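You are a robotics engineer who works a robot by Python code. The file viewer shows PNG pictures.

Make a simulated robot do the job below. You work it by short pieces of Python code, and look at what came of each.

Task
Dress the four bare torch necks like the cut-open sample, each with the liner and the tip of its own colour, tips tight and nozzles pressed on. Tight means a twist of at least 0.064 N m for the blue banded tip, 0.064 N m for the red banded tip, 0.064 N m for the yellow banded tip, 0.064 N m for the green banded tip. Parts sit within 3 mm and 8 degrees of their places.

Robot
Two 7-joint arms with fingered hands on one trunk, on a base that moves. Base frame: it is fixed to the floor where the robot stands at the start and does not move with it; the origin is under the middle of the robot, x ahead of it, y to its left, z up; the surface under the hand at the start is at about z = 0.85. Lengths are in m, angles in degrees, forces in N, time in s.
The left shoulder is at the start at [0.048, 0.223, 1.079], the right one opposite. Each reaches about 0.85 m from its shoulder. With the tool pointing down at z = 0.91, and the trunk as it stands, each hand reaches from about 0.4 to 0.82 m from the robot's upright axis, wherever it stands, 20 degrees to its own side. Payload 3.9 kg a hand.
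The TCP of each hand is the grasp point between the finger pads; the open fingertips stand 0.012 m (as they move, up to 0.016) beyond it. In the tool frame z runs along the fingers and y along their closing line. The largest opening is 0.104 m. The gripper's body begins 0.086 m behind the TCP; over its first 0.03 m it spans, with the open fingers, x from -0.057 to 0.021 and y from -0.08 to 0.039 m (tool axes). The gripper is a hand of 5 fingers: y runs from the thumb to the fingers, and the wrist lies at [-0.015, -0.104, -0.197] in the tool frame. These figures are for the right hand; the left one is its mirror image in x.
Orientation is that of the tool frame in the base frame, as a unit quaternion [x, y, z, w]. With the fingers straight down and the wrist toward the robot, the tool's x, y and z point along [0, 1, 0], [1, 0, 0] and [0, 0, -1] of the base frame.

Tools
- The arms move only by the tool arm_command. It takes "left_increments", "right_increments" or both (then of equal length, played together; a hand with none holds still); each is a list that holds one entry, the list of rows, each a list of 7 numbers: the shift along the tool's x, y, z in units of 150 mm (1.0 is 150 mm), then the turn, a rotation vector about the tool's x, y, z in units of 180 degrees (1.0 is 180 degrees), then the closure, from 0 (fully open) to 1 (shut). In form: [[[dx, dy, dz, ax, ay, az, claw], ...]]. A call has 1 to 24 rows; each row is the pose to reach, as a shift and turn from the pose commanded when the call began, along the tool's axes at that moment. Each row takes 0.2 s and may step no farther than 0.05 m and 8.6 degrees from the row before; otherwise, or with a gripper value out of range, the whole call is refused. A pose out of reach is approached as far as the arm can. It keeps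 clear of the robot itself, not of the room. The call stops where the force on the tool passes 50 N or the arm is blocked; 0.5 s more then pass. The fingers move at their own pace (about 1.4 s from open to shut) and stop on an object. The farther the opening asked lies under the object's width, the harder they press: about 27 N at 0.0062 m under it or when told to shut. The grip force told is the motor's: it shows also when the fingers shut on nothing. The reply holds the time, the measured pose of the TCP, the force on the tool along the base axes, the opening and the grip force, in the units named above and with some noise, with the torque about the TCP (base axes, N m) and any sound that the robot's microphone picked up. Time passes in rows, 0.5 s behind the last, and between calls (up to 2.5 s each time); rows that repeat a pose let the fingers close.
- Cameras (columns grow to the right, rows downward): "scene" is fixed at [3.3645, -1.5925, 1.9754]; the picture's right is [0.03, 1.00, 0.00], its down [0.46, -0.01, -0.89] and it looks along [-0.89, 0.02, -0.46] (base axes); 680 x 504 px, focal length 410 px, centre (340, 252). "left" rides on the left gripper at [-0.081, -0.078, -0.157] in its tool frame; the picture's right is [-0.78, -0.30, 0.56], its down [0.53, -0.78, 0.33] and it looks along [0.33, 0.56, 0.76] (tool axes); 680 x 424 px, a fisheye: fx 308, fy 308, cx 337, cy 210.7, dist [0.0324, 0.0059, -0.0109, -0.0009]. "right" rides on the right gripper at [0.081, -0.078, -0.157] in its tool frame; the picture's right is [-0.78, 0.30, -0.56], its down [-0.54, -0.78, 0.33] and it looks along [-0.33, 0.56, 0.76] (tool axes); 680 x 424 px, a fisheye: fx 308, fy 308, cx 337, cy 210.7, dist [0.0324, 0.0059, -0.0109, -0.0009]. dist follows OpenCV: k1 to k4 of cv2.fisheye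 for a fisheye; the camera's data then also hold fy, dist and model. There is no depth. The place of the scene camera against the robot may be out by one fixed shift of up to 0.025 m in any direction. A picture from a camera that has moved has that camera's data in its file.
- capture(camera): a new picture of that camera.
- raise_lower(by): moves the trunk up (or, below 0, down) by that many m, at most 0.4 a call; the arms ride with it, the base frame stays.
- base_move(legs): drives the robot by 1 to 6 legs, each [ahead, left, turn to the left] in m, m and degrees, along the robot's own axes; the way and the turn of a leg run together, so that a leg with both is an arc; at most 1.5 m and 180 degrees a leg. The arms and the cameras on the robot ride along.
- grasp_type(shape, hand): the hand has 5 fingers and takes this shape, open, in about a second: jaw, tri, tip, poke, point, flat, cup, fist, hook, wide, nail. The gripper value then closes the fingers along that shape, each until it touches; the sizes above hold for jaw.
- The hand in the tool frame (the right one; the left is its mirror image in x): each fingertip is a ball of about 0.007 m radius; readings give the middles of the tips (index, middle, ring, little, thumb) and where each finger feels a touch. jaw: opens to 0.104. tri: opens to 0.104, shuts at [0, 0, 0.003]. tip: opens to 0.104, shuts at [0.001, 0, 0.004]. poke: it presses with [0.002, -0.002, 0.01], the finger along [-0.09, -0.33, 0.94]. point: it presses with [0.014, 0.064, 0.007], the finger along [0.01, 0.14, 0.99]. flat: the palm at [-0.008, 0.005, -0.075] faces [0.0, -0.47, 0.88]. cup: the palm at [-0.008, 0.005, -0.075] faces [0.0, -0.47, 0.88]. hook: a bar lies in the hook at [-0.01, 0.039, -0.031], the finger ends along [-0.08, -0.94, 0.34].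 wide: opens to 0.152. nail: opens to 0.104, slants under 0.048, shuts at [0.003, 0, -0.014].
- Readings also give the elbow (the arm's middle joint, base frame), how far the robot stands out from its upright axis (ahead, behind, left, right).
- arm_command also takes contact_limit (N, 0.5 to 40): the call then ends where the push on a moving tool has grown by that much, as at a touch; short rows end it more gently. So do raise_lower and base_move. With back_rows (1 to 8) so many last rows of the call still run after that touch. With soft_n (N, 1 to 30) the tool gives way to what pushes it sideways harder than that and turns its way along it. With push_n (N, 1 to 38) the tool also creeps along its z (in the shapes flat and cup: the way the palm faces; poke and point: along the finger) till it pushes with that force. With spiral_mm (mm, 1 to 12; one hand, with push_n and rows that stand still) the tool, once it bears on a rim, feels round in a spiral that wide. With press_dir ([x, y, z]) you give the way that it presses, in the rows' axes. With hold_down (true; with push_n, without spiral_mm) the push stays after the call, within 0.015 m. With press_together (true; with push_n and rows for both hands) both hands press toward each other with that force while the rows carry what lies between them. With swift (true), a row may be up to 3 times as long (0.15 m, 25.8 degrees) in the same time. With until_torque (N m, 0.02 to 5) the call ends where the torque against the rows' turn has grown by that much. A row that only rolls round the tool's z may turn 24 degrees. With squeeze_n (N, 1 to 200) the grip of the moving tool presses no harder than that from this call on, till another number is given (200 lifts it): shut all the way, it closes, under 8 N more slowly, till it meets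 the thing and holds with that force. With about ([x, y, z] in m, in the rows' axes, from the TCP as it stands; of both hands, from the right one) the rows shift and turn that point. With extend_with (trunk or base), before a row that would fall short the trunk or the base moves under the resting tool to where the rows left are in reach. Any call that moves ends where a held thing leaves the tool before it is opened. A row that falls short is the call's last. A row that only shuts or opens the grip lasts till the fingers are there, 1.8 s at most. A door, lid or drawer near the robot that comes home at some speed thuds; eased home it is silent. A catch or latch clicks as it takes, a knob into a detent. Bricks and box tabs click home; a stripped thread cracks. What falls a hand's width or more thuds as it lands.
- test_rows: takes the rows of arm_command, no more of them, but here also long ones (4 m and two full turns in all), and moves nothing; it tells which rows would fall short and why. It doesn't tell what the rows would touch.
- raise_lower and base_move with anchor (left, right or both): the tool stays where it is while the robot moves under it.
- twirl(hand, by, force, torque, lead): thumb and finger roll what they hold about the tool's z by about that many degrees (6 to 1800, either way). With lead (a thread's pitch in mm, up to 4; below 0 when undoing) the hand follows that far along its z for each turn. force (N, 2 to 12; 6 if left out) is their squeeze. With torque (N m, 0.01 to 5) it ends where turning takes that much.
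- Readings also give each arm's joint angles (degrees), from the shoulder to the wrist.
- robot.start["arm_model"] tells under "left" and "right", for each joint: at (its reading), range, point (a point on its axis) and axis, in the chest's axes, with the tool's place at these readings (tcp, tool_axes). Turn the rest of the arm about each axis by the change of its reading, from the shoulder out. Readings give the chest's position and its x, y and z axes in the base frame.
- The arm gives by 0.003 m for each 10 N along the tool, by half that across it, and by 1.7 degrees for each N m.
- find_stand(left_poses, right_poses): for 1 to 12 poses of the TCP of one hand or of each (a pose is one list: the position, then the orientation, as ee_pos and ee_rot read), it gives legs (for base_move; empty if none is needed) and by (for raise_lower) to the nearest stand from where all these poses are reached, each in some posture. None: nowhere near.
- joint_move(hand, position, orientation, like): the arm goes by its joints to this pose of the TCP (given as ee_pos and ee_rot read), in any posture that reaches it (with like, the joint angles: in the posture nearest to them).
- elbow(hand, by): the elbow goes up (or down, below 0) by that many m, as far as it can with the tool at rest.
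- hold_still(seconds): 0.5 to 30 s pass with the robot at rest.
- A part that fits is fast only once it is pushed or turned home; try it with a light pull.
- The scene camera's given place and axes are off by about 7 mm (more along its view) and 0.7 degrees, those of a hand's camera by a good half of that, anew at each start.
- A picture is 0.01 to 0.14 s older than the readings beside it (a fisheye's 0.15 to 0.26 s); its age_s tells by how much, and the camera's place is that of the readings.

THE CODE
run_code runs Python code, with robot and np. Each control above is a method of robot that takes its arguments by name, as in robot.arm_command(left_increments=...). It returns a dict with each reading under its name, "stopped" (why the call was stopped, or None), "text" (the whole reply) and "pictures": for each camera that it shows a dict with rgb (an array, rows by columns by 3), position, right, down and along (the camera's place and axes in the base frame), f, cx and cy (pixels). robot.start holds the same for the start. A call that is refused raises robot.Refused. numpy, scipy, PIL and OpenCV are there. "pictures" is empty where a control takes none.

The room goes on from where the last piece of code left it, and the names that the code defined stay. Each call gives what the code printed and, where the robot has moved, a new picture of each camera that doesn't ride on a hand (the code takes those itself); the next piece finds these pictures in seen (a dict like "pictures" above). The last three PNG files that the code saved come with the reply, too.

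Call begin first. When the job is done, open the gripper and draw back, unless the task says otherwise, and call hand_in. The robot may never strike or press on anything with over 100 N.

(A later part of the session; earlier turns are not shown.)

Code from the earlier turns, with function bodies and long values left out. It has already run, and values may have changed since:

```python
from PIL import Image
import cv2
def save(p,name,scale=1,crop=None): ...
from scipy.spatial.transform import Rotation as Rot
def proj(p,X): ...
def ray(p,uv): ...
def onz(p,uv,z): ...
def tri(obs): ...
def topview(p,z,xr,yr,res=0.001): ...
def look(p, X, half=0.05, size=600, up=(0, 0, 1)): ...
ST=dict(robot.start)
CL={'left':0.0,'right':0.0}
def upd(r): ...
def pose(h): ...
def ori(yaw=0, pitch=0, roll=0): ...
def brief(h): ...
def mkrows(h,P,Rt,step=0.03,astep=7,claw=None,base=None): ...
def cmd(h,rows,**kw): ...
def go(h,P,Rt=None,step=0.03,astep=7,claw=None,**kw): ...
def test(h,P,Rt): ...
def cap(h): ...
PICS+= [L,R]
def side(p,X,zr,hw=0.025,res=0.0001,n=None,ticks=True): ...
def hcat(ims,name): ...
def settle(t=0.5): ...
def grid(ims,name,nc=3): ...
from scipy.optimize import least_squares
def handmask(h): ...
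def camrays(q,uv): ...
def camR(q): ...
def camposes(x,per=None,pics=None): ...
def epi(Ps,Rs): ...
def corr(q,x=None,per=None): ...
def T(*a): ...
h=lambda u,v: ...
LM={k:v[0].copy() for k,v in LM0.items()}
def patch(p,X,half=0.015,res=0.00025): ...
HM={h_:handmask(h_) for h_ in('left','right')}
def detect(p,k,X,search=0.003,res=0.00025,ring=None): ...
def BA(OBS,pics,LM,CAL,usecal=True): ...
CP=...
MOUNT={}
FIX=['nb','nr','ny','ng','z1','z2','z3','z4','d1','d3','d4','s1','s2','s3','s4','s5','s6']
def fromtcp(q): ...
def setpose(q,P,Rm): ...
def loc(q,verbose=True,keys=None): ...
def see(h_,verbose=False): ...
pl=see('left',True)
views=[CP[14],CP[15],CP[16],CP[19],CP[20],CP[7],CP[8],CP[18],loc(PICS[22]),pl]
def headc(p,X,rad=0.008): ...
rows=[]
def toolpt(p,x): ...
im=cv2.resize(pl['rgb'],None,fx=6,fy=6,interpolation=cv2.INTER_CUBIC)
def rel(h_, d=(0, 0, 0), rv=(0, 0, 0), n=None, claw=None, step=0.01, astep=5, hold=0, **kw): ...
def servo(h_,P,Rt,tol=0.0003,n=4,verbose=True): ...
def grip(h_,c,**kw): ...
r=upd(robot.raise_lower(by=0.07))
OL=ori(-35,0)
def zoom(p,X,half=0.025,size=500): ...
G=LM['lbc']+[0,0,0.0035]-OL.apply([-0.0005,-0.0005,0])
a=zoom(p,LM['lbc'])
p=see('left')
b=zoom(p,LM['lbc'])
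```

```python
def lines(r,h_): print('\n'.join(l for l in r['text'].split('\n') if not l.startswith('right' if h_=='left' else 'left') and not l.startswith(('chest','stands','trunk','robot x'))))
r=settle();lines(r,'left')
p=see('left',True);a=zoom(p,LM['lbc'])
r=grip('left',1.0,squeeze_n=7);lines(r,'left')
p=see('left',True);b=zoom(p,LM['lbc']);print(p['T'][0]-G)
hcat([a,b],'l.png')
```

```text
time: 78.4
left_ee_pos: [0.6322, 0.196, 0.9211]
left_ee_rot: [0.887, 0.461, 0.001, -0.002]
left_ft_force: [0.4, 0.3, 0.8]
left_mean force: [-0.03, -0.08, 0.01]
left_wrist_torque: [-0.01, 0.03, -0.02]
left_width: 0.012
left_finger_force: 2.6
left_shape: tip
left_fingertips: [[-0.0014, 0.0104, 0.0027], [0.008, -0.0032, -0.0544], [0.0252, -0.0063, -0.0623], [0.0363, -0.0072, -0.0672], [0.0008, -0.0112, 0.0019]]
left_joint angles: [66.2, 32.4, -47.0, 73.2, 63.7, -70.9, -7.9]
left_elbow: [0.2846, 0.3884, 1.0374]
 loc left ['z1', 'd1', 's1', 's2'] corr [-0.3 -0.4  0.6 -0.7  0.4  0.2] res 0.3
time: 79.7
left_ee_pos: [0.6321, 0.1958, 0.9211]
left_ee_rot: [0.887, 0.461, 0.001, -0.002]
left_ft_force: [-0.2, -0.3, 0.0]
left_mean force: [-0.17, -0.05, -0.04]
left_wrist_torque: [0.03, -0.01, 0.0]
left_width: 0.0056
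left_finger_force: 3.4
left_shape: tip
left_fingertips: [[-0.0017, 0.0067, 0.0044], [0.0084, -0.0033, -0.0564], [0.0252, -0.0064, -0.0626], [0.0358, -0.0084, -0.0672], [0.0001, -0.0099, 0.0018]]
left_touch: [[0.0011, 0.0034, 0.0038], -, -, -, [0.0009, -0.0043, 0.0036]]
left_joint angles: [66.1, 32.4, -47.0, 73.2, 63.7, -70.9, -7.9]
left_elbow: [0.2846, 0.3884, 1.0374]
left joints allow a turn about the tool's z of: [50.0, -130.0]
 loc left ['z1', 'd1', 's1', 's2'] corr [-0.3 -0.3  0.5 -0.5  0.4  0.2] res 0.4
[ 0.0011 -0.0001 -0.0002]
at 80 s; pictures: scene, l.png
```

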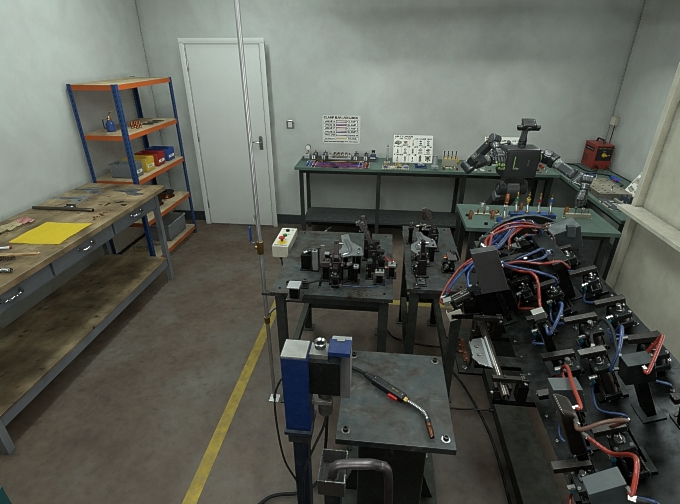

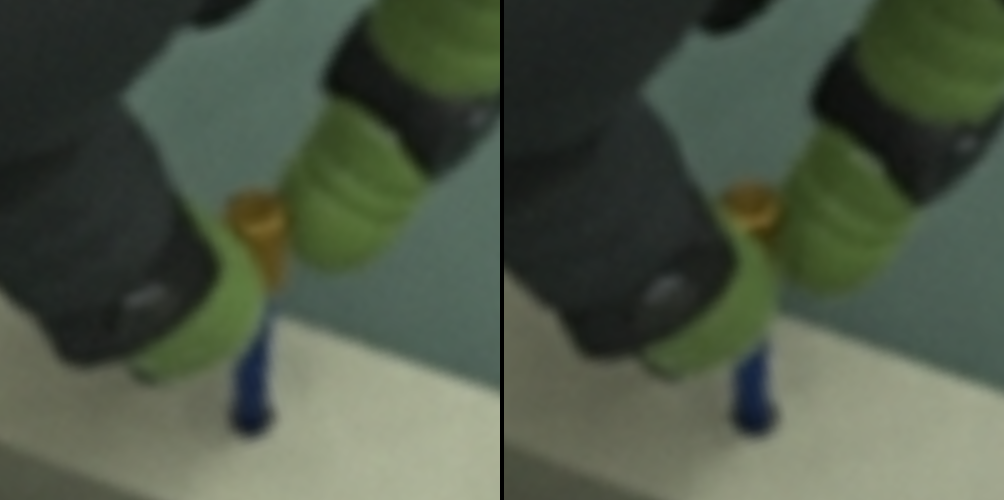

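```python
r=grip('left',1.0);brief('left')
r=rel('left',(0,0,0.05),step=0.004,hold=1);brief('left');print(r.get('left_touch'),r['left_fingertips'])
p=see('left');a=zoom(p,p['T'][0]-[0,0,0.035],0.04)
r=rel('left',(0,0,0.03),step=0.01,hold=1);brief('left')
p=see('left');b=zoom(p,p['T'][0]-[0,0,0.035],0.04)
hcat([a,b],'l.png')
```

```text
left t 80.3 p [0.6321 0.1959 0.9211] F [0.5, -0.7, -0.3] T [-0.01, 0.04, 0.01] w 0.0056 g 2.7 stop None
left t 83.3 p [0.6303 0.1964 0.9716] F [-0.2, -0.3, -0.5] T [-0.02, -0.03, -0.03] w 0.0055 g 2.7 stop None
[[0.0011, 0.003, 0.0027], None, None, None, [0.0006, -0.0031, 0.0031]] [[-0.0009, 0.0086, 0.0041], [0.0082, -0.004, -0.0552], [0.024, -0.0046, -0.0621], [0.0362, -0.0064, -0.0668], [0.0002, -0.0105, 0.0022]]
left t 84.3 p [0.6339 0.1956 1.001 ] F [-0.3, -0.7, -0.3] T [-0.04, -0.01, 0.02] w 0.0055 g 3.2 stop None
at 84 s; pictures: scene, l.png
```

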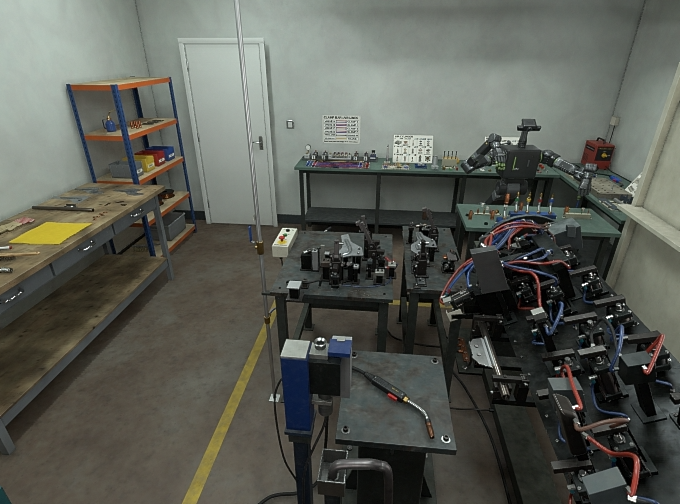

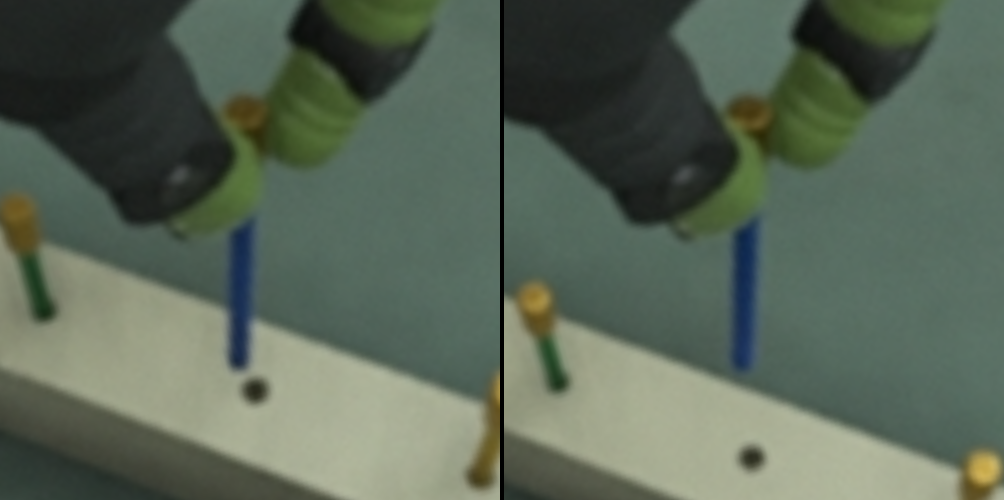

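```python
def virt(h_,P,Rt):
    q=dict(PICS[0] if h_=='left' else PICS[1]);q['tcp']=(np.array(P,float),Rt);return fromtcp(q)
def tcpfor(h_,C,Rt): return np.array(C)-Rt.apply(MOUNT[h_][0])
upd(robot.grasp_type(shape='tip',hand='right'));CL['right']=0;grip('right',0.85)
rel('left',(0,0,0.115),step=0.02)
go('left',LM['nb']+[0,0,0.09],OL,step=0.02);brief('left')
N_=LM['nb']
for yaw,pitch in((30,40),(40,40),(50,40),(40,30)):
    o=ori(yaw,pitch);P=tcpfor('right',N_+[-0.045,-0.14,0.115],o);v=virt('right',P,o)
    print(yaw,pitch,P,proj(v,N_),proj(v,N_+[0,0,0.08]),test('right',P,o)[:150].split('\n')[0])
```

```text
left t 92.1 p [0.5932 0.022  1.1139] F [-0.3, -0.7, -0.2] T [0.02, -0.02, -0.01] w 0.0055 g 3.4 stop None
30 40 [ 0.7311 -0.1048  1.0694] [  6.1486 197.3066] [51.5962 40.4567] every row is in reach
40 40 [ 0.7259 -0.0737  1.0694] [ 49.405 207.556] [101.8575  62.3572] every row is in reach
50 40 [ 0.7155 -0.044   1.0694] [ 92.0821 221.9132] [150.928   87.3196] every row is in reach
40 30 [ 0.7147 -0.0831  1.0422] [ 79.6408 160.9903] [132.0395  17.8703] every row is in reach
at 92 s; pictures: scene
```

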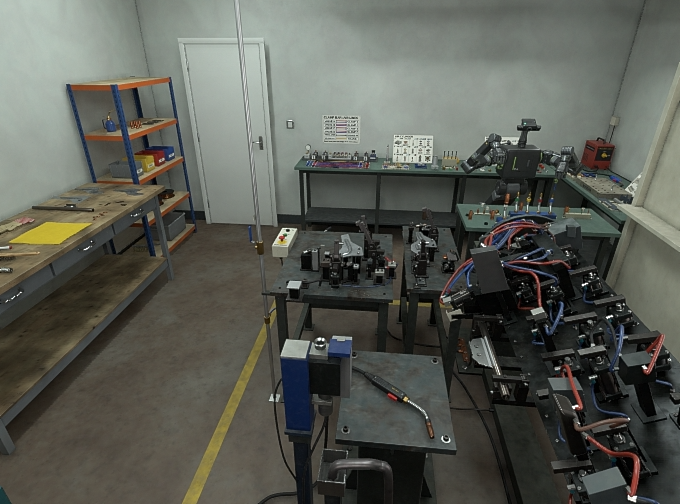

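```python
OBSR=ori(45,40)
def obsR(k,d=(-0.045,-0.14,0.115),o=None):
    o=OBSR if o is None else o
    return tcpfor('right',LM[k]+np.array(d),o),o
P,o=obsR('nb')
go('right',P+[0,-0.03,0.07],o);brief('right');go('right',P,o,step=0.015);settle();brief('right');print(ST['right_elbow'])
pr=see('right',True);pl=see('left',True)
save(pr,'r.png',2)
hcat([side(pr,N_,(1.01,1.125),res=0.00012),side(pl,N_,(1.01,1.125),res=0.00012)],'s.png');print(pl['T'][0])
```

```text
right t 94.9 p [ 0.7225 -0.0912  1.1398] F [0.6, 0.4, -0.1] T [0.0, -0.02, -0.03] w 0.0158 g 0.1 stop None
right t 97.2 p [ 0.7216 -0.0576  1.0697] F [0.2, 0.4, -0.8] T [-0.01, -0.04, -0.02] w 0.0158 g 0.1 stop None
[0.3165, -0.3011, 1.0286]
 loc right ['nb', 'nr'] corr [-0.3  0.4 -0.2 -0.   0.3 -0. ] res 0.1
 loc left ['nb', 'nr', 'ny', 'z2', 'z3', 'd3', 's2', 's4'] corr [ 0.7  0.2 -0.1  1.7  0.2  0.9] res 0.5
[0.595  0.0227 1.1141]
at 97 s; pictures: scene, r.png, s.png
```

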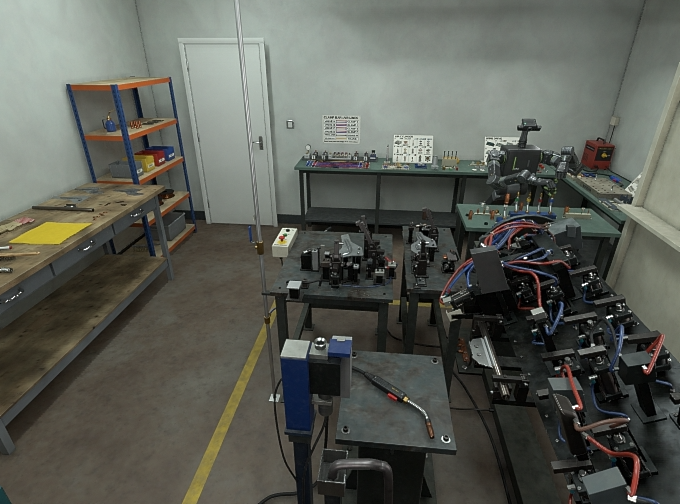

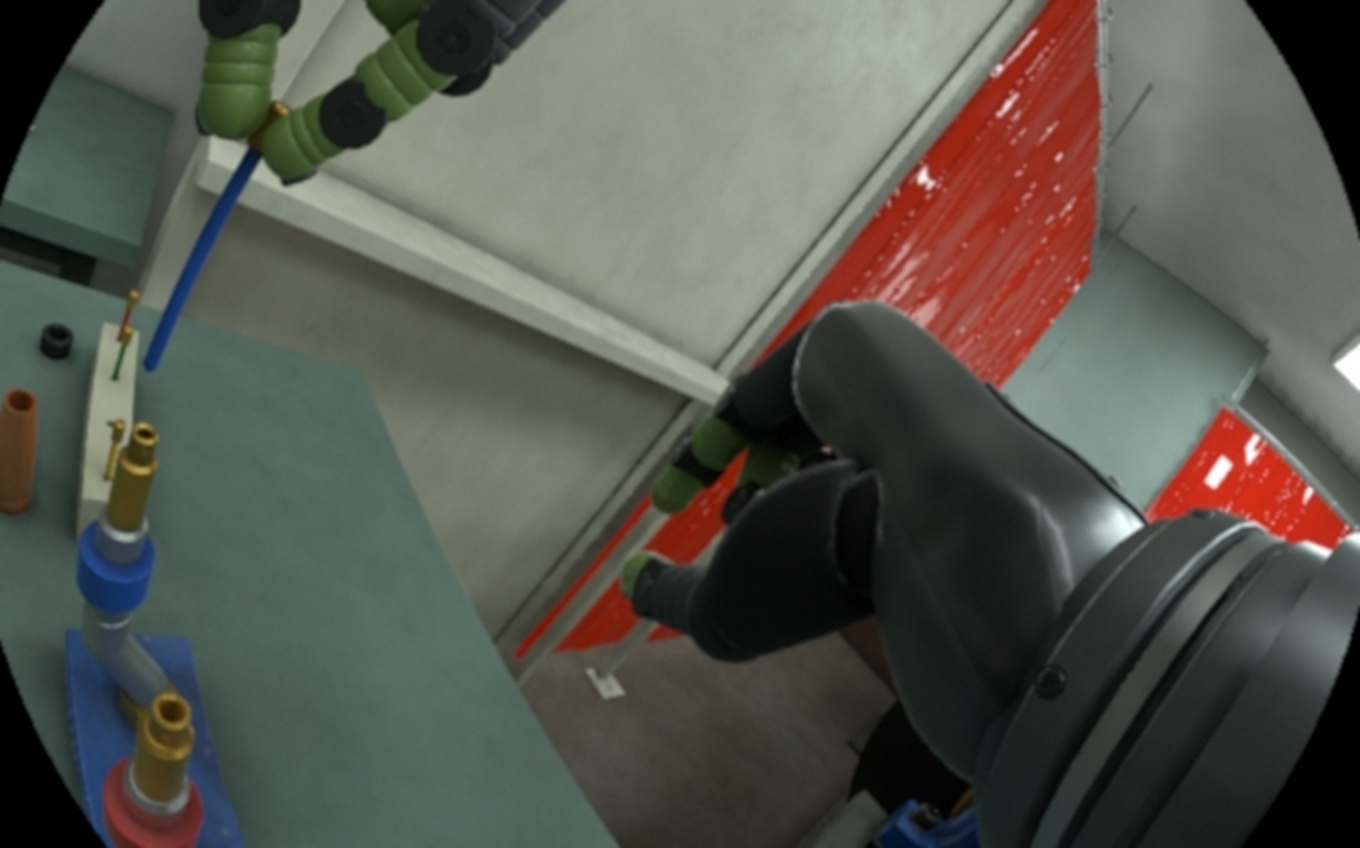

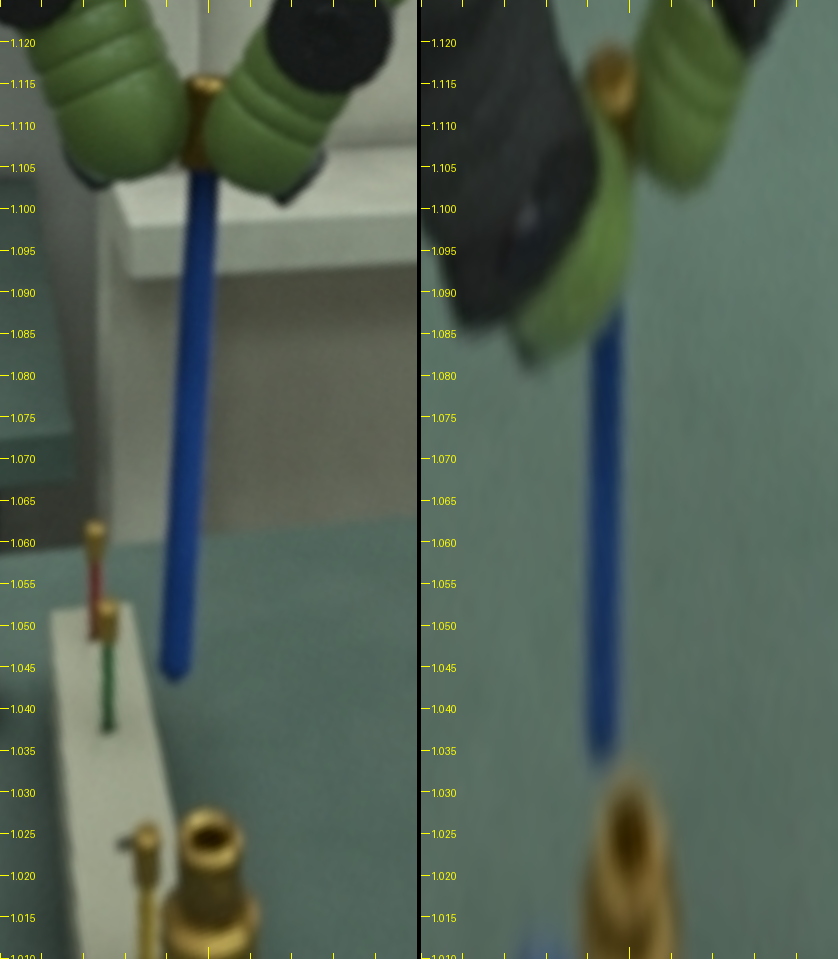

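```python
def sidearr(p,X,zr,hw=0.012,res=0.0001):
    X=np.array(X,float);n=X[:2]-p['position'][:2];n=np.array([n[0],n[1],0.]);n/=np.linalg.norm(n);r=np.cross(n,[0,0,1.])
    zs=np.arange(zr[1],zr[0],-res);ss=np.arange(-hw,hw+1e-9,res);S,Z=np.meshgrid(ss,zs);O=np.array([X[0],X[1],0])
    uv=proj(p,O+S[...,None]*r+Z[...,None]*np.array([0,0,1.])).astype(np.float32)
    return cv2.remap(p['rgb'],uv[...,0],uv[...,1],cv2.INTER_CUBIC).astype(float),ss,zs,O,r
def cscore(im,c):
    R_,G_,B_=im[...,0],im[...,1],im[...,2];t=im.sum(-1)+10
    if c=='b': return (B_-(R_+G_)/2)/t
    if c=='r': return (R_-(G_+B_)/2)/t
    if c=='y': return ((R_+G_)/2-B_)/t-0.02
    if c=='g': return (G_-(R_+B_)/2)/t-0.04
def rodline(p,X,zr,c,thr=0.06,hw=0.01):
    im,ss,zs,O,r=sidearr(p,X,zr,hw);s=np.clip(cscore(cv2.GaussianBlur(im,(0,0),1.5),c)-thr,0,None)
    zz=[];cc=[]
    for i in range(0,len(zs),3):
        j=s[i].argmax()
        if s[i,j]<0.03: continue
        m=np.abs(ss-ss[j])<0.0035;w=np.clip(s[i]/s[i,j]-0.25,0,0.4)*m
        zz.append(zs[i]);cc.append((w*ss).sum()/w.sum())
    zz=np.array(zz);cc=np.array(cc);z0=zz.mean()
    f=least_squares(lambda x:(x[0]+x[1]*(zz-z0)-cc)*1000,[np.median(cc),0],loss='cauchy',f_scale=0.15)
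    ok=np.abs(f.fun)<0.5
    pts=[O+r*(f.x[0]+f.x[1]*(z-z0))+[0,0,z] for z in(zz[ok].min(),zz[ok].max())]
    n=np.cross(pts[0]-p['position'],pts[1]-p['position']);n/=np.linalg.norm(n)
    return n,n@p['position'],pts,ok.mean()
def anchor(p,k):
    d=detect(p,k,LM[k],0.002)
    if d is None: print('no anchor');return p
    o=dict(p);o['position']=p['position']+LM[k]-d[2];return o
def rod(pl,pr,k,c,show=True):
    zt=pl['T'][0][2];X=LM[k]
    n1,d1,p1,q1=rodline(pl,X,(max(zt-0.072,X[2]+0.009),zt-0.032),c);n2,d2,p2,q2=rodline(pr,X,(max(zt-0.08,X[2]+0.004),zt-0.014),c)
    at=lambda z:np.r_[np.linalg.solve([n1[:2],n2[:2]],[d1-n1[2]*z,d2-n2[2]*z]),z]
    zb=zt-0.0685;tip=at(zb);ax=at(zb+1)-tip;ax/=np.linalg.norm(ax)
    print('rod tip off mm',np.round((tip-X)*1000,2),'lean deg',np.round(np.degrees(ax[:2]),2),'q',round(q1,2),round(q2,2),'seen end z',round(p2[0][2],4))
    return tip,ax
def plumb(h_,tip,ax,target,pl,maxrot=True):
    rv=np.cross(ax,[0,0,1.]) if maxrot else np.zeros(3);T0=pl['T'][0];tip2=T0+Rot.from_rotvec(rv).apply(tip-T0)
    return rel(h_,target-tip2,np.degrees(rv),hold=2,step=0.005,astep=2)
PR=anchor(pr,'nb');print(PR['position']-pr['position'])
def seeR():
    q=robot.capture(camera='right')['pictures']['right'];o=dict(PR);o['rgb']=q['rgb'];return o
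tip,ax=rod(anchor(pl,'nb'),PR,'nb','b')
for i in range(3):
    plumb('left',tip,ax,N_+[0,0,0.018],pl)
    pl=see('left');pr=seeR();tip,ax=rod(pl,pr,'nb','b');print(pl['T'][0],pose('left')[0])
hcat([side(pr,N_,(1.01,1.125),res=0.00012),side(pl,N_,(1.01,1.125),res=0.00012)],'s.png')
```

```text
[ 0.     -0.0001  0.    ]
rod tip off mm [-3.26  2.45 21.21] lean deg [3.59 0.1 ] q 1.0 1.0 seen end z 1.0434
rod tip off mm [ 0.72 -1.48 18.06] lean deg [-0.04  0.24] q 1.0 1.0 seen end z 1.0381
[0.5947 0.0188 1.1109] [0.5949 0.0182 1.1109]
rod tip off mm [ 0.19 -0.9  17.88] lean deg [-0.03  0.2 ] q 1.0 1.0 seen end z 1.0382
[0.5937 0.0193 1.1107] [0.5933 0.0193 1.1108]
rod tip off mm [ 0.31  0.63 18.06] lean deg [ 0.05 -0.23] q 1.0 1.0 seen end z 1.039
[0.5943 0.0204 1.1109] [0.5948 0.0203 1.1109]
at 100 s; pictures: scene, s.png
```

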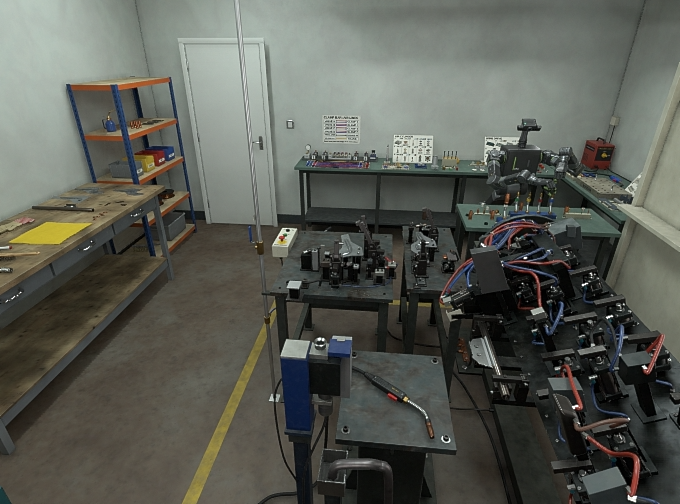

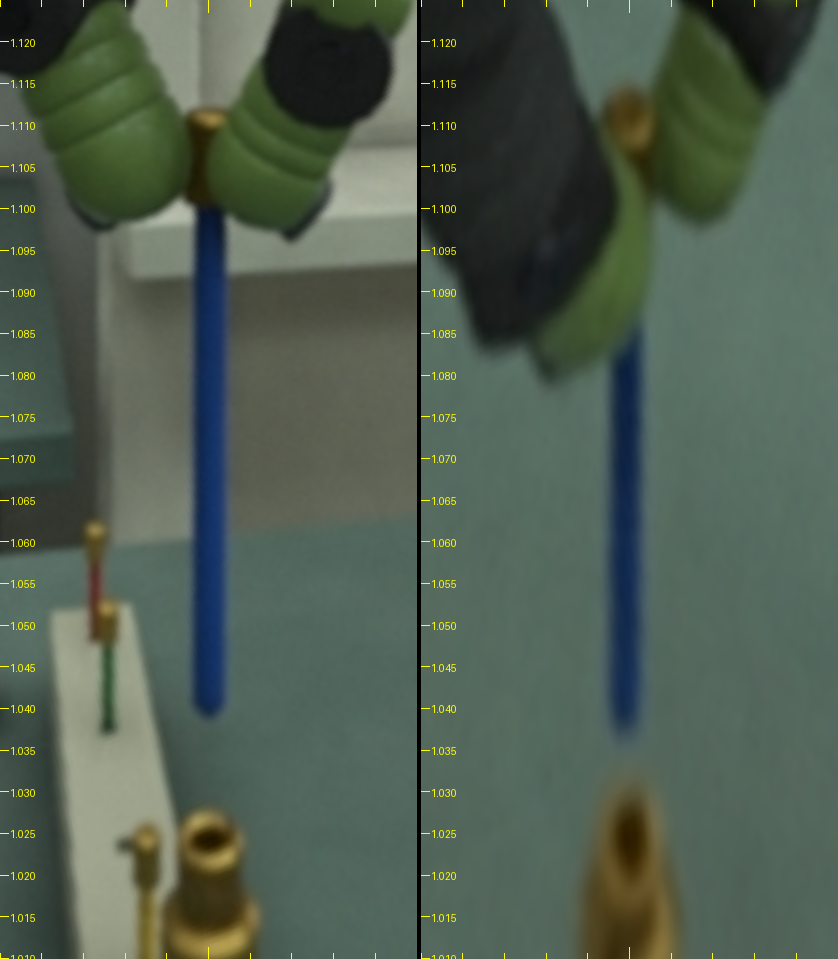

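```python
def meas(k,c):
    global pl,pr
    pl=see('left');pr=seeR();return rod(pl,pr,k,c)
for d in[(0,0,0),(0,0,0),(0,0,-1),(0,0,-1),(0,0,-1),(0,0,-3),(0,0,-3),(0,0.5,0),(0,-0.5,0),(0.5,0,0),(-0.5,0,0),(0,0,3),(0,0,-3)]:
    rel('left',np.array(d)/1000,hold=1);print(d,end=' ');tip,ax=meas('nb','b')
```

```text
(0, 0, 0) rod tip off mm [ 0.22  0.48 17.97] lean deg [ 0.07 -0.22] q 1.0 1.0 seen end z 1.0389
(0, 0, 0) rod tip off mm [ 0.53  1.18 17.82] lean deg [ 0.06 -0.2 ] q 1.0 1.0 seen end z 1.0394
(0, 0, -1) rod tip off mm [-0.18  0.86 17.03] lean deg [ 0.12 -0.09] q 1.0 1.0 seen end z 1.0386
(0, 0, -1) rod tip off mm [-0.22  1.59 16.07] lean deg [ 0.08 -0.17] q 1.0 1.0 seen end z 1.0379
(0, 0, -1) rod tip off mm [ 0.12  1.37 16.07] lean deg [ 0.16 -0.18] q 1.0 1.0 seen end z 1.0376
(0, 0, -3) rod tip off mm [-0.73  0.6  14.31] lean deg [ 0.11 -0.13] q 1.0 1.0 seen end z 1.0368
(0, 0, -3) rod tip off mm [-0.17  0.46 10.16] lean deg [ 0.22 -0.16] q 1.0 1.0 seen end z 1.0311
(0, 0.5, 0) rod tip off mm [-0.86  0.99  9.81] lean deg [ 0.08 -0.33] q 1.0 1.0 seen end z 1.0308
(0, -0.5, 0) rod tip off mm [-0.93  0.45  9.03] lean deg [ 0.12 -0.3 ] q 1.0 1.0 seen end z 1.0306
(0.5, 0, 0) rod tip off mm [0.42 0.48 9.44] lean deg [ 0.07 -0.27] q 1.0 1.0 seen end z 1.0307
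(-0.5, 0, 0) rod tip off mm [0.43 0.61 9.79] lean deg [ 0.07 -0.32] q 1.0 1.0 seen end z 1.0307
(0, 0, 3) rod tip off mm [ 0.26  0.24 11.46] lean deg [ 0.11 -0.25] q 1.0 1.0 seen end z 1.0321
(0, 0, -3) rod tip off mm [-0.13  0.59 10.41] lean deg [ 0.17 -0.24] q 1.0 1.0 seen end z 1.0314
at 107 s; pictures: scene
```

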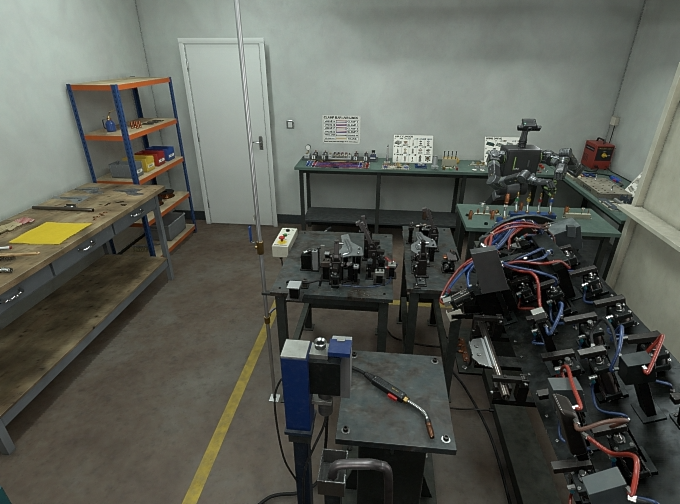

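```python
def collar_off(p,k,zr=(0.966,0.976),hw=0.017):
    c=k[1];im,ss,zs,O,r=sidearr(p,LM[k],zr,hw);s=cscore(im,c).mean(0)
    lo=np.r_[s[:15],s[-15:]];mid=len(ss)//2
    out=[]
    for sg in(-1,1):
        a=mid+sg*95;b=mid+sg*160;seg=s[a:b:sg];hi=np.median(seg[:15]);l=np.median(seg[-15:])
        w=np.clip((seg-l)/(hi-l),0,1);out.append(sg*(95+w.sum())*0.0001)
    return (out[0]+out[1])/2,out[1]-out[0],r
def meas(k,c,anch=True):
    global pl,pr,PR
    pl=see('left');q=seeR()
    if anch:
        d=detect(q,k,LM[k],0.002)
        if d is not None: PR=anchor(q,k);q=PR
    pr=q
    print('  collar L,R',np.round(np.array(collar_off(pl,k)[:2])*1000,2),np.round(np.array(collar_off(pr,k)[:2])*1000,2),end=' ')
    return rod(pl,pr,k,c)
tip,ax=meas('nb','b')
for i in range(3):
    e=N_+[0,0,0.004]-tip
    if i>0 and np.linalg.norm(e[:2])<0.0004: break
    rel('left',e*[0.7,0.7,1],hold=2,step=0.002);tip,ax=meas('nb','b',False)
hcat([side(pr,N_,(0.96,1.06),res=0.00012),side(pl,N_,(0.96,1.06),res=0.00012)],'s.png')
```

```text
collar L,R [ 0.36 25.91] [-0.01 25.11] rod tip off mm [-0.12  0.58 10.39] lean deg [ 0.16 -0.28] q 1.0 1.0 seen end z 1.0316
  collar L,R [ 0.54 25.95] [ 0.06 25.12] rod tip off mm [-0.01  0.05  3.47] lean deg [ 0.04 -0.44] q 1.0 1.0 seen end z 1.0286
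at 108 s; pictures: scene, s.png
```

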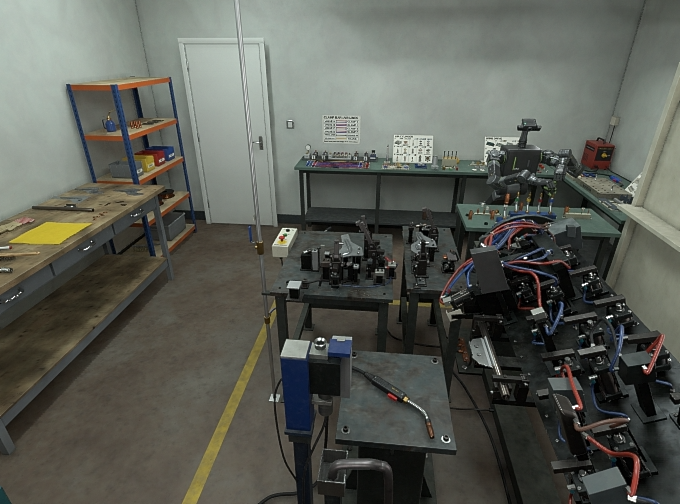

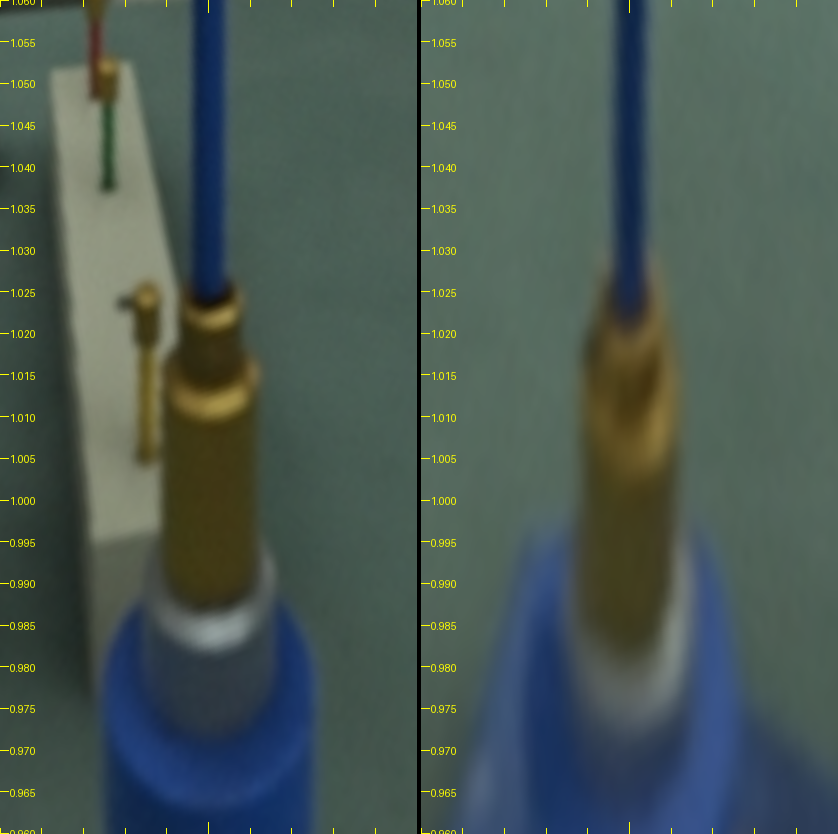

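```python
r=rel('left',(0,-0.0001,-0.009),step=0.001,hold=2,contact_limit=2.0);brief('left');print(r.get('left_mean force'),r.get('left_touch'))
tip,ax=meas('nb','b',False)
hcat([side(pr,N_,(1.0,1.11),res=0.00014),side(pl,N_,(1.0,1.11),res=0.00014)],'s.png')
```

```text
left t 110.8 p [0.595  0.0203 1.0877] F [0.2, 0.2, -0.2] T [-0.02, 0.01, -0.01] w 0.0055 g 3.1 stop None
[0.08, -0.03, -0.24] [[0.0008, 0.0033, 0.0038], None, None, None, [0.0009, -0.0031, 0.0034]]
  collar L,R [ 0.52 26.07] [ 0.04 25.19] rod tip off mm [ 0.5  -0.01 -5.16] lean deg [ 0.12 -0.48] q 1.0 1.0 seen end z 1.0284
at 111 s; pictures: scene, s.png
```

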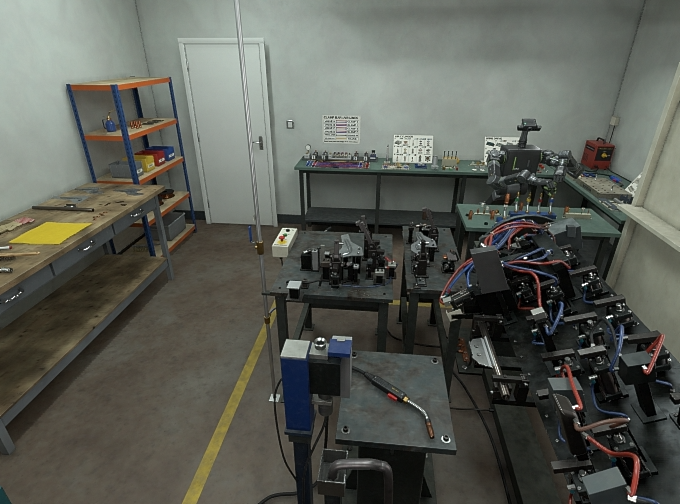

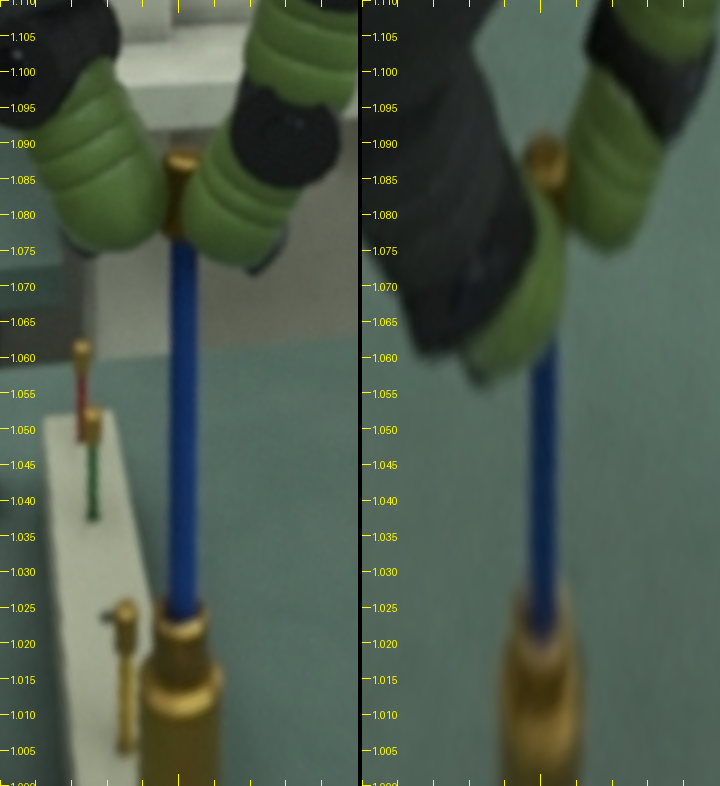

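```python
r=rel('left',(-0.0003,0.0001,-0.025),step=0.0025,hold=2,contact_limit=2.5);brief('left');print(r.get('left_mean force'))
if not r['stopped']:
    r=rel('left',(0,0,-0.024),step=0.002,hold=2,contact_limit=2.5);brief('left');print(r.get('left_mean force'))
pl=see('left');pr=seeR()
hcat([side(pr,N_,(1.0,1.07),res=0.0001),side(pl,N_,(1.0,1.07),res=0.0001)],'s.png')
```

```text
left t 113.6 p [0.5928 0.0206 1.0624] F [-0.3, -0.5, -1.1] T [0.01, 0.0, 0.04] w 0.0055 g 3.3 stop None
[-0.09, 0.21, -0.03]
left t 116.6 p [0.5943 0.0191 1.0387] F [0.2, 1.2, 0.4] T [-0.04, -0.01, 0.01] w 0.0055 g 3.5 stop None
[0.37, 0.09, 0.07]
at 117 s; pictures: scene, s.png
```

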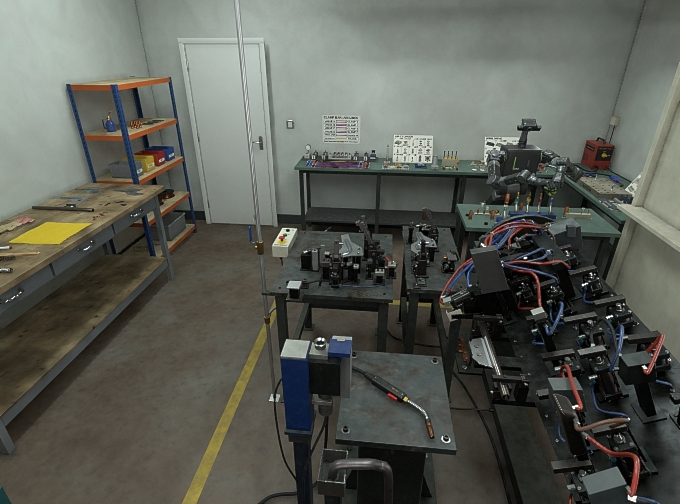

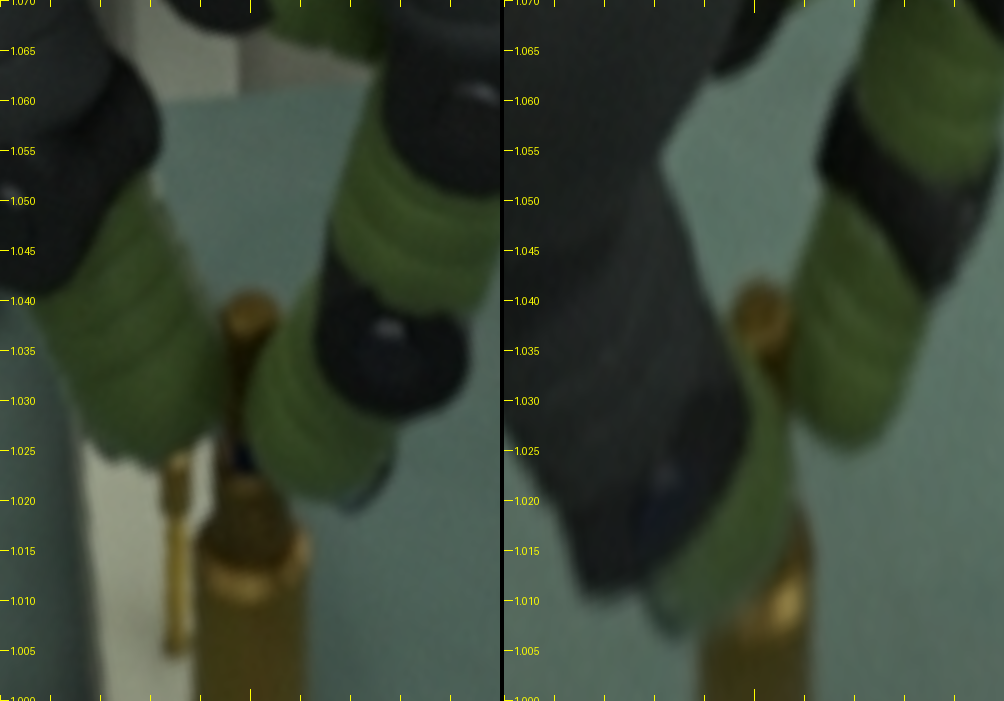

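```python
r=rel('left',(0.0003,0.0004,-0.005),step=0.0007,hold=2,contact_limit=2.0);brief('left');print(r.get('left_mean force'))
grip('left',0.78);rel('left',(0,0,0.04),hold=1)
pl=see('left');pr=seeR()
hcat([side(pr,N_,(1.0,1.07),res=0.0001),side(pl,N_,(1.0,1.07),res=0.0001)],'s.png')
```

```text
left t 118.8 p [0.5951 0.0197 1.0338] F [-0.6, 0.0, 1.8] T [-0.02, 0.0, 0.0] w 0.0058 g 2.5 stop None
[-0.59, 0.14, 1.83]
at 122 s; pictures: scene, s.png
```

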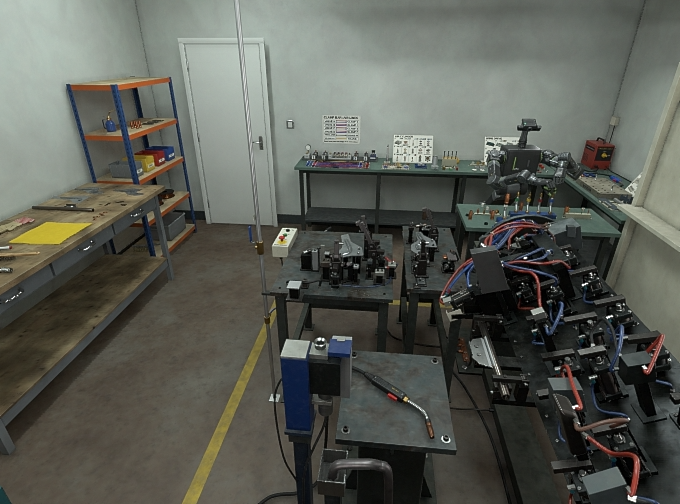

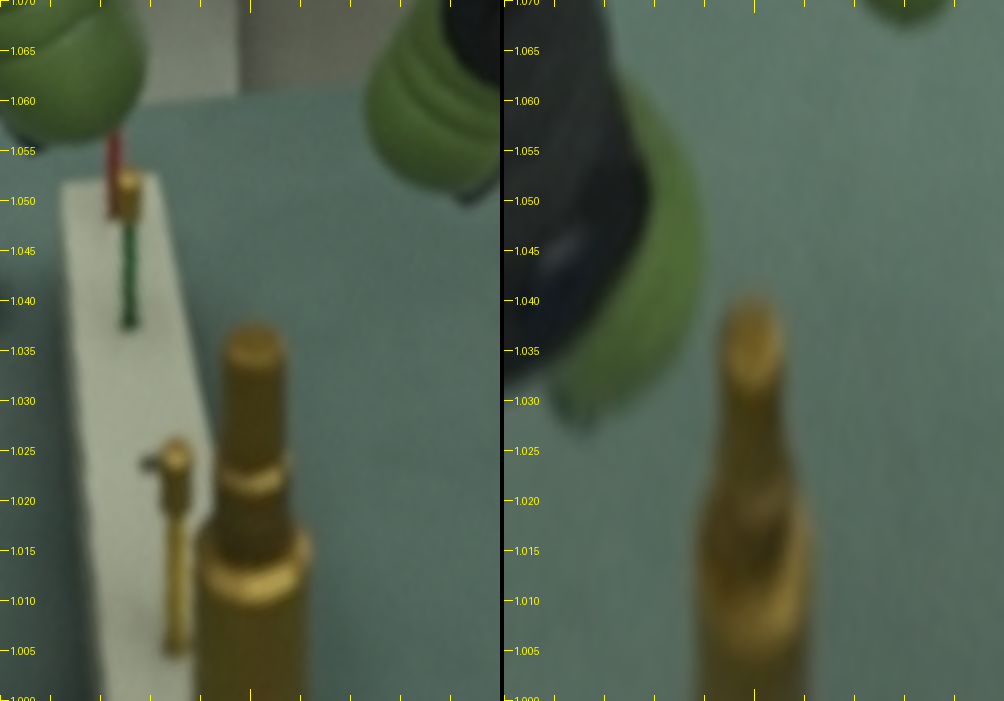

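```python
FIX.remove('nb')
def pickliner(c):
    X=LM['l'+c+'c'];G=X+[0,0,0.0035]-OL.apply([-0.0003,-0.0005,0])
    p0=pose('left')[0]
    go('left',[p0[0],p0[1],1.11],OL,step=0.02);go('left',[G[0],G[1],1.11],OL);go('left',G+[0,0,0.025],OL,claw=0.8);settle()
    p=see('left');rel('left',G-p['T'][0],np.degrees((OL*p['T'][1].inv()).as_rotvec()),hold=2,step=0.007)
    p=servo('left',G,OL,tol=0.0006,n=3);a=zoom(p,X,size=400)
    grip('left',1.0,squeeze_n=7);r=grip('left',1.0);brief('left');print(r.get('left_touch'))
    b=zoom(see('left'),X,size=400)
    if not 0.004<r['left_width']<0.008: hcat([a,b],'l.png');raise Exception('grip')
    r=rel('left',(0,0,0.045),step=0.004);r=rel('left',(0,0,0.03),step=0.01,hold=1);brief('left')
    p=see('left');hcat([a,b,zoom(p,p['T'][0]-[0,0,0.035],0.04,400)],'l.png')
def placeobs(k,d=(-0.045,-0.14,0.115),o=None):
    global PR
    P,o=obsR(k,d,o);print(test('right',P,o)[:150].split('\n')[0]);go('right',P,o,step=0.015);settle();brief('right');print('elbow',ST['right_elbow'])
    PR=see('right',True)
def overneck(k,c,anch=True):
    global tip,ax,pl,pr
    p0=pose('left')[0];go('left',[p0[0],p0[1],1.125],OL,step=0.02);go('left',[LM[k][0],LM[k][1],1.125],OL,step=0.02);settle();brief('left')
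    tip,ax=meas(k,c)
    for i in range(2):
        plumb('left',tip,ax,LM[k]+[0,0,0.015],pl);tip,ax=meas(k,c)
        if np.degrees(np.linalg.norm(ax[:2]))<0.6: break
    for i in range(5):
        e=LM[k]+[0,0,0.0045]-tip
        if i>0 and np.linalg.norm(e[:2])<0.0005 and abs(e[2])<0.0015: break
        rel('left',e*[0.7,0.7,1],hold=2,step=0.002);tip,ax=meas(k,c,False)
    hcat([side(pr,LM[k],(0.96,1.11),res=0.00016),side(pl,LM[k],(0.96,1.11),res=0.00016)],'s.png')
pickliner('r')
placeobs('nr')
```

```text
servo [ 3.36 -0.12 -1.03] [-0.27  0.07 -0.08]
 servo [-0.11  0.72 -0.32] [ 0.24 -0.08 -0.12]
 servo [-0.07 -0.03 -0.39] [-0.24 -0.03 -0.21]
left t 133.3 p [0.6409 0.2843 0.9186] F [0.8, -0.7, 0.5] T [0.02, 0.02, 0.03] w 0.0002 g 5.5 stop None
[[0.0008, 0.002, 0.0039], None, None, None, [0.0009, -0.0046, 0.0024]]
Traceback (most recent call last):
  File "code27", line 30, in <module>
    pickliner('r')
    ~~~~~~~~~^^^^^
  File "code27", line 11, in pickliner
    if not 0.004<r['left_width']<0.008: hcat([a,b],'l.png');raise Exception('grip')
                                                            ^^^^^^^^^^^^^^^^^^^^^^^
Exception: grip
at 133 s; pictures: scene, l.png
```

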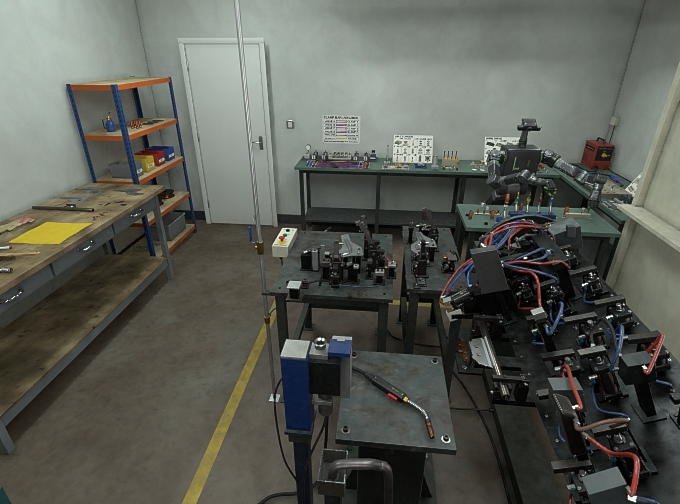

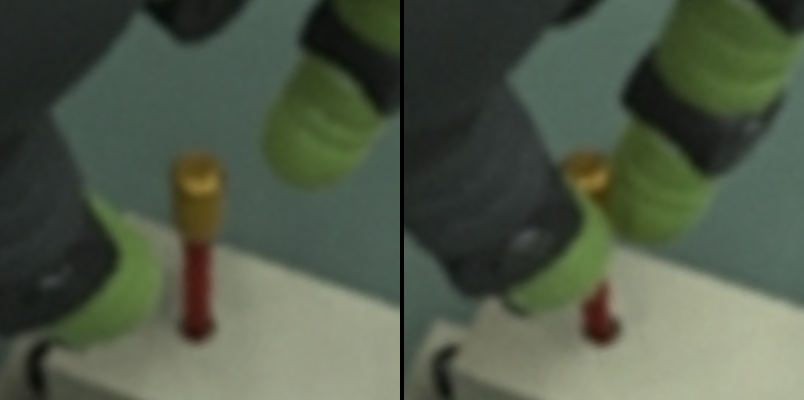

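```python
LM['lrc'][2]=0.918;LM['lyc'][2]=0.918
r=rel('left',(0,0,0.045),step=0.004);r=rel('left',(0,0,0.03),step=0.01,hold=1);brief('left');print(r.get('left_touch'))
p=see('left');hcat([zoom(p,p['T'][0]-[0,0,0.035],0.04,400)],'l.png')
placeobs('nr')
overneck('nr','r')
```

```text
left t 136.1 p [0.6428 0.2853 0.9711] F [-0.5, -0.5, 0.3] T [0.0, 0.03, 0.01] w 0.0 g 6.9 stop None
None
every row is in reach
right t 138.7 p [ 0.7118 -0.1401  1.0714] F [0.1, 0.7, 0.2] T [0.06, -0.01, -0.04] w 0.0158 g 0.0 stop None
elbow [0.303, -0.3475, 1.0303]
 loc right ['nr', 'ny', 'z1', 's2'] corr [-0.8  0.6 -0.3 -0.4  0.6  0.5] res 0.6
left t 145.5 p [ 0.5839 -0.0568  1.1267] F [0.4, -0.2, 1.1] T [0.01, 0.0, 0.01] w 0.0 g 7.2 stop None
  collar L,R [ 0.24 25.75] [-0.23 25.31] code21:21: RuntimeWarning: Mean of empty slice.
  zz=np.array(zz);cc=np.array(cc);z0=zz.mean()
numpy/_core/_methods.py:144: RuntimeWarning: invalid value encountered in scalar divide
  ret = ret.dtype.type(ret / rcount)
numpy/_core/fromnumeric.py:3860: RuntimeWarning: Mean of empty slice.
  return _methods._mean(a, axis=axis, dtype=dtype,
Traceback (most recent call last):
  File "code27", line 21, in overneck
    tip,ax=meas(k,c)
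           ~~~~^^^^^
  File "code23", line 18, in meas
    return rod(pl,pr,k,c)
  File "code21", line 33, in rod
    n1,d1,p1,q1=rodline(pl,X,(max(zt-0.072,X[2]+0.009),zt-0.032),c);n2,d2,p2,q2=rodline(pr,X,(max(zt-0.08,X[2]+0.004),zt-0.014),c)
                ~~~~~~~^^^^^^^^^^^^^^^^^^^^^^^^^^^^^^^^^^^^^^^^^^^^
  File "code21", line 22, in rodline
    f=least_squares(lambda x:(x[0]+x[1]*(zz-z0)-cc)*1000,[np.median(cc),0],loss='cauchy',f_scale=0.15)
ValueError: Initial guess is outside of provided bounds
at 145 s; pictures: scene, l.png
```

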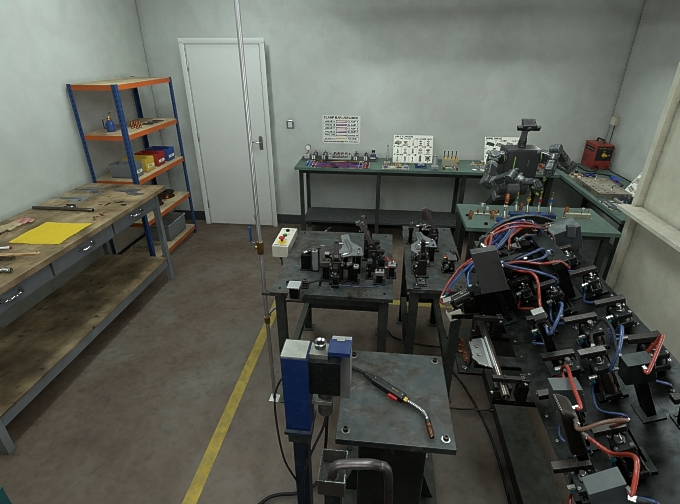

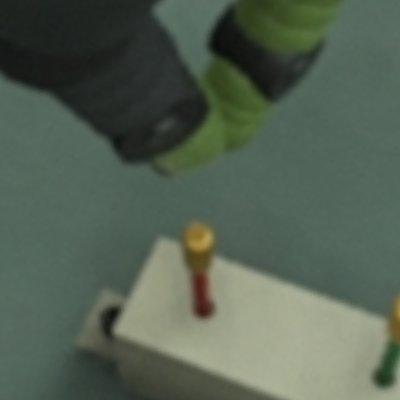

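```python
grip('left',0.8)
X=LM['lrc']
go('left',[X[0],X[1],1.12],OL);go('left',X+[0,0,0.05],OL);settle();p1=see('left',True)
go('left',X+[0,0,0.05],ori(15,0));settle();p2=see('left',True)
go('left',X+[0,0,0.025],OL);settle();p3=see('left',True)
hcat([side(p,X,(0.875,0.935),hw=0.015) for p in(p1,p2,p3)]+[side(p,LM['lgc'],(0.875,0.935),hw=0.015) for p in(p1,p2)],'s.png')
```

```text
loc left ['z1', 'd1', 's2'] corr [ 1.1 -0.7  0.5 -1.3 -1.   0.4] res 0.4
 loc left ['z1', 's1', 's2'] corr [-0.  -0.2  0.2 -0.4 -0.1  0.1] res 0.6
 loc left ['z1', 'd1', 's2'] corr [-0.3 -0.5  0.2 -1.   0.2  0.1] res 0.4
at 158 s; pictures: scene, s.png
```

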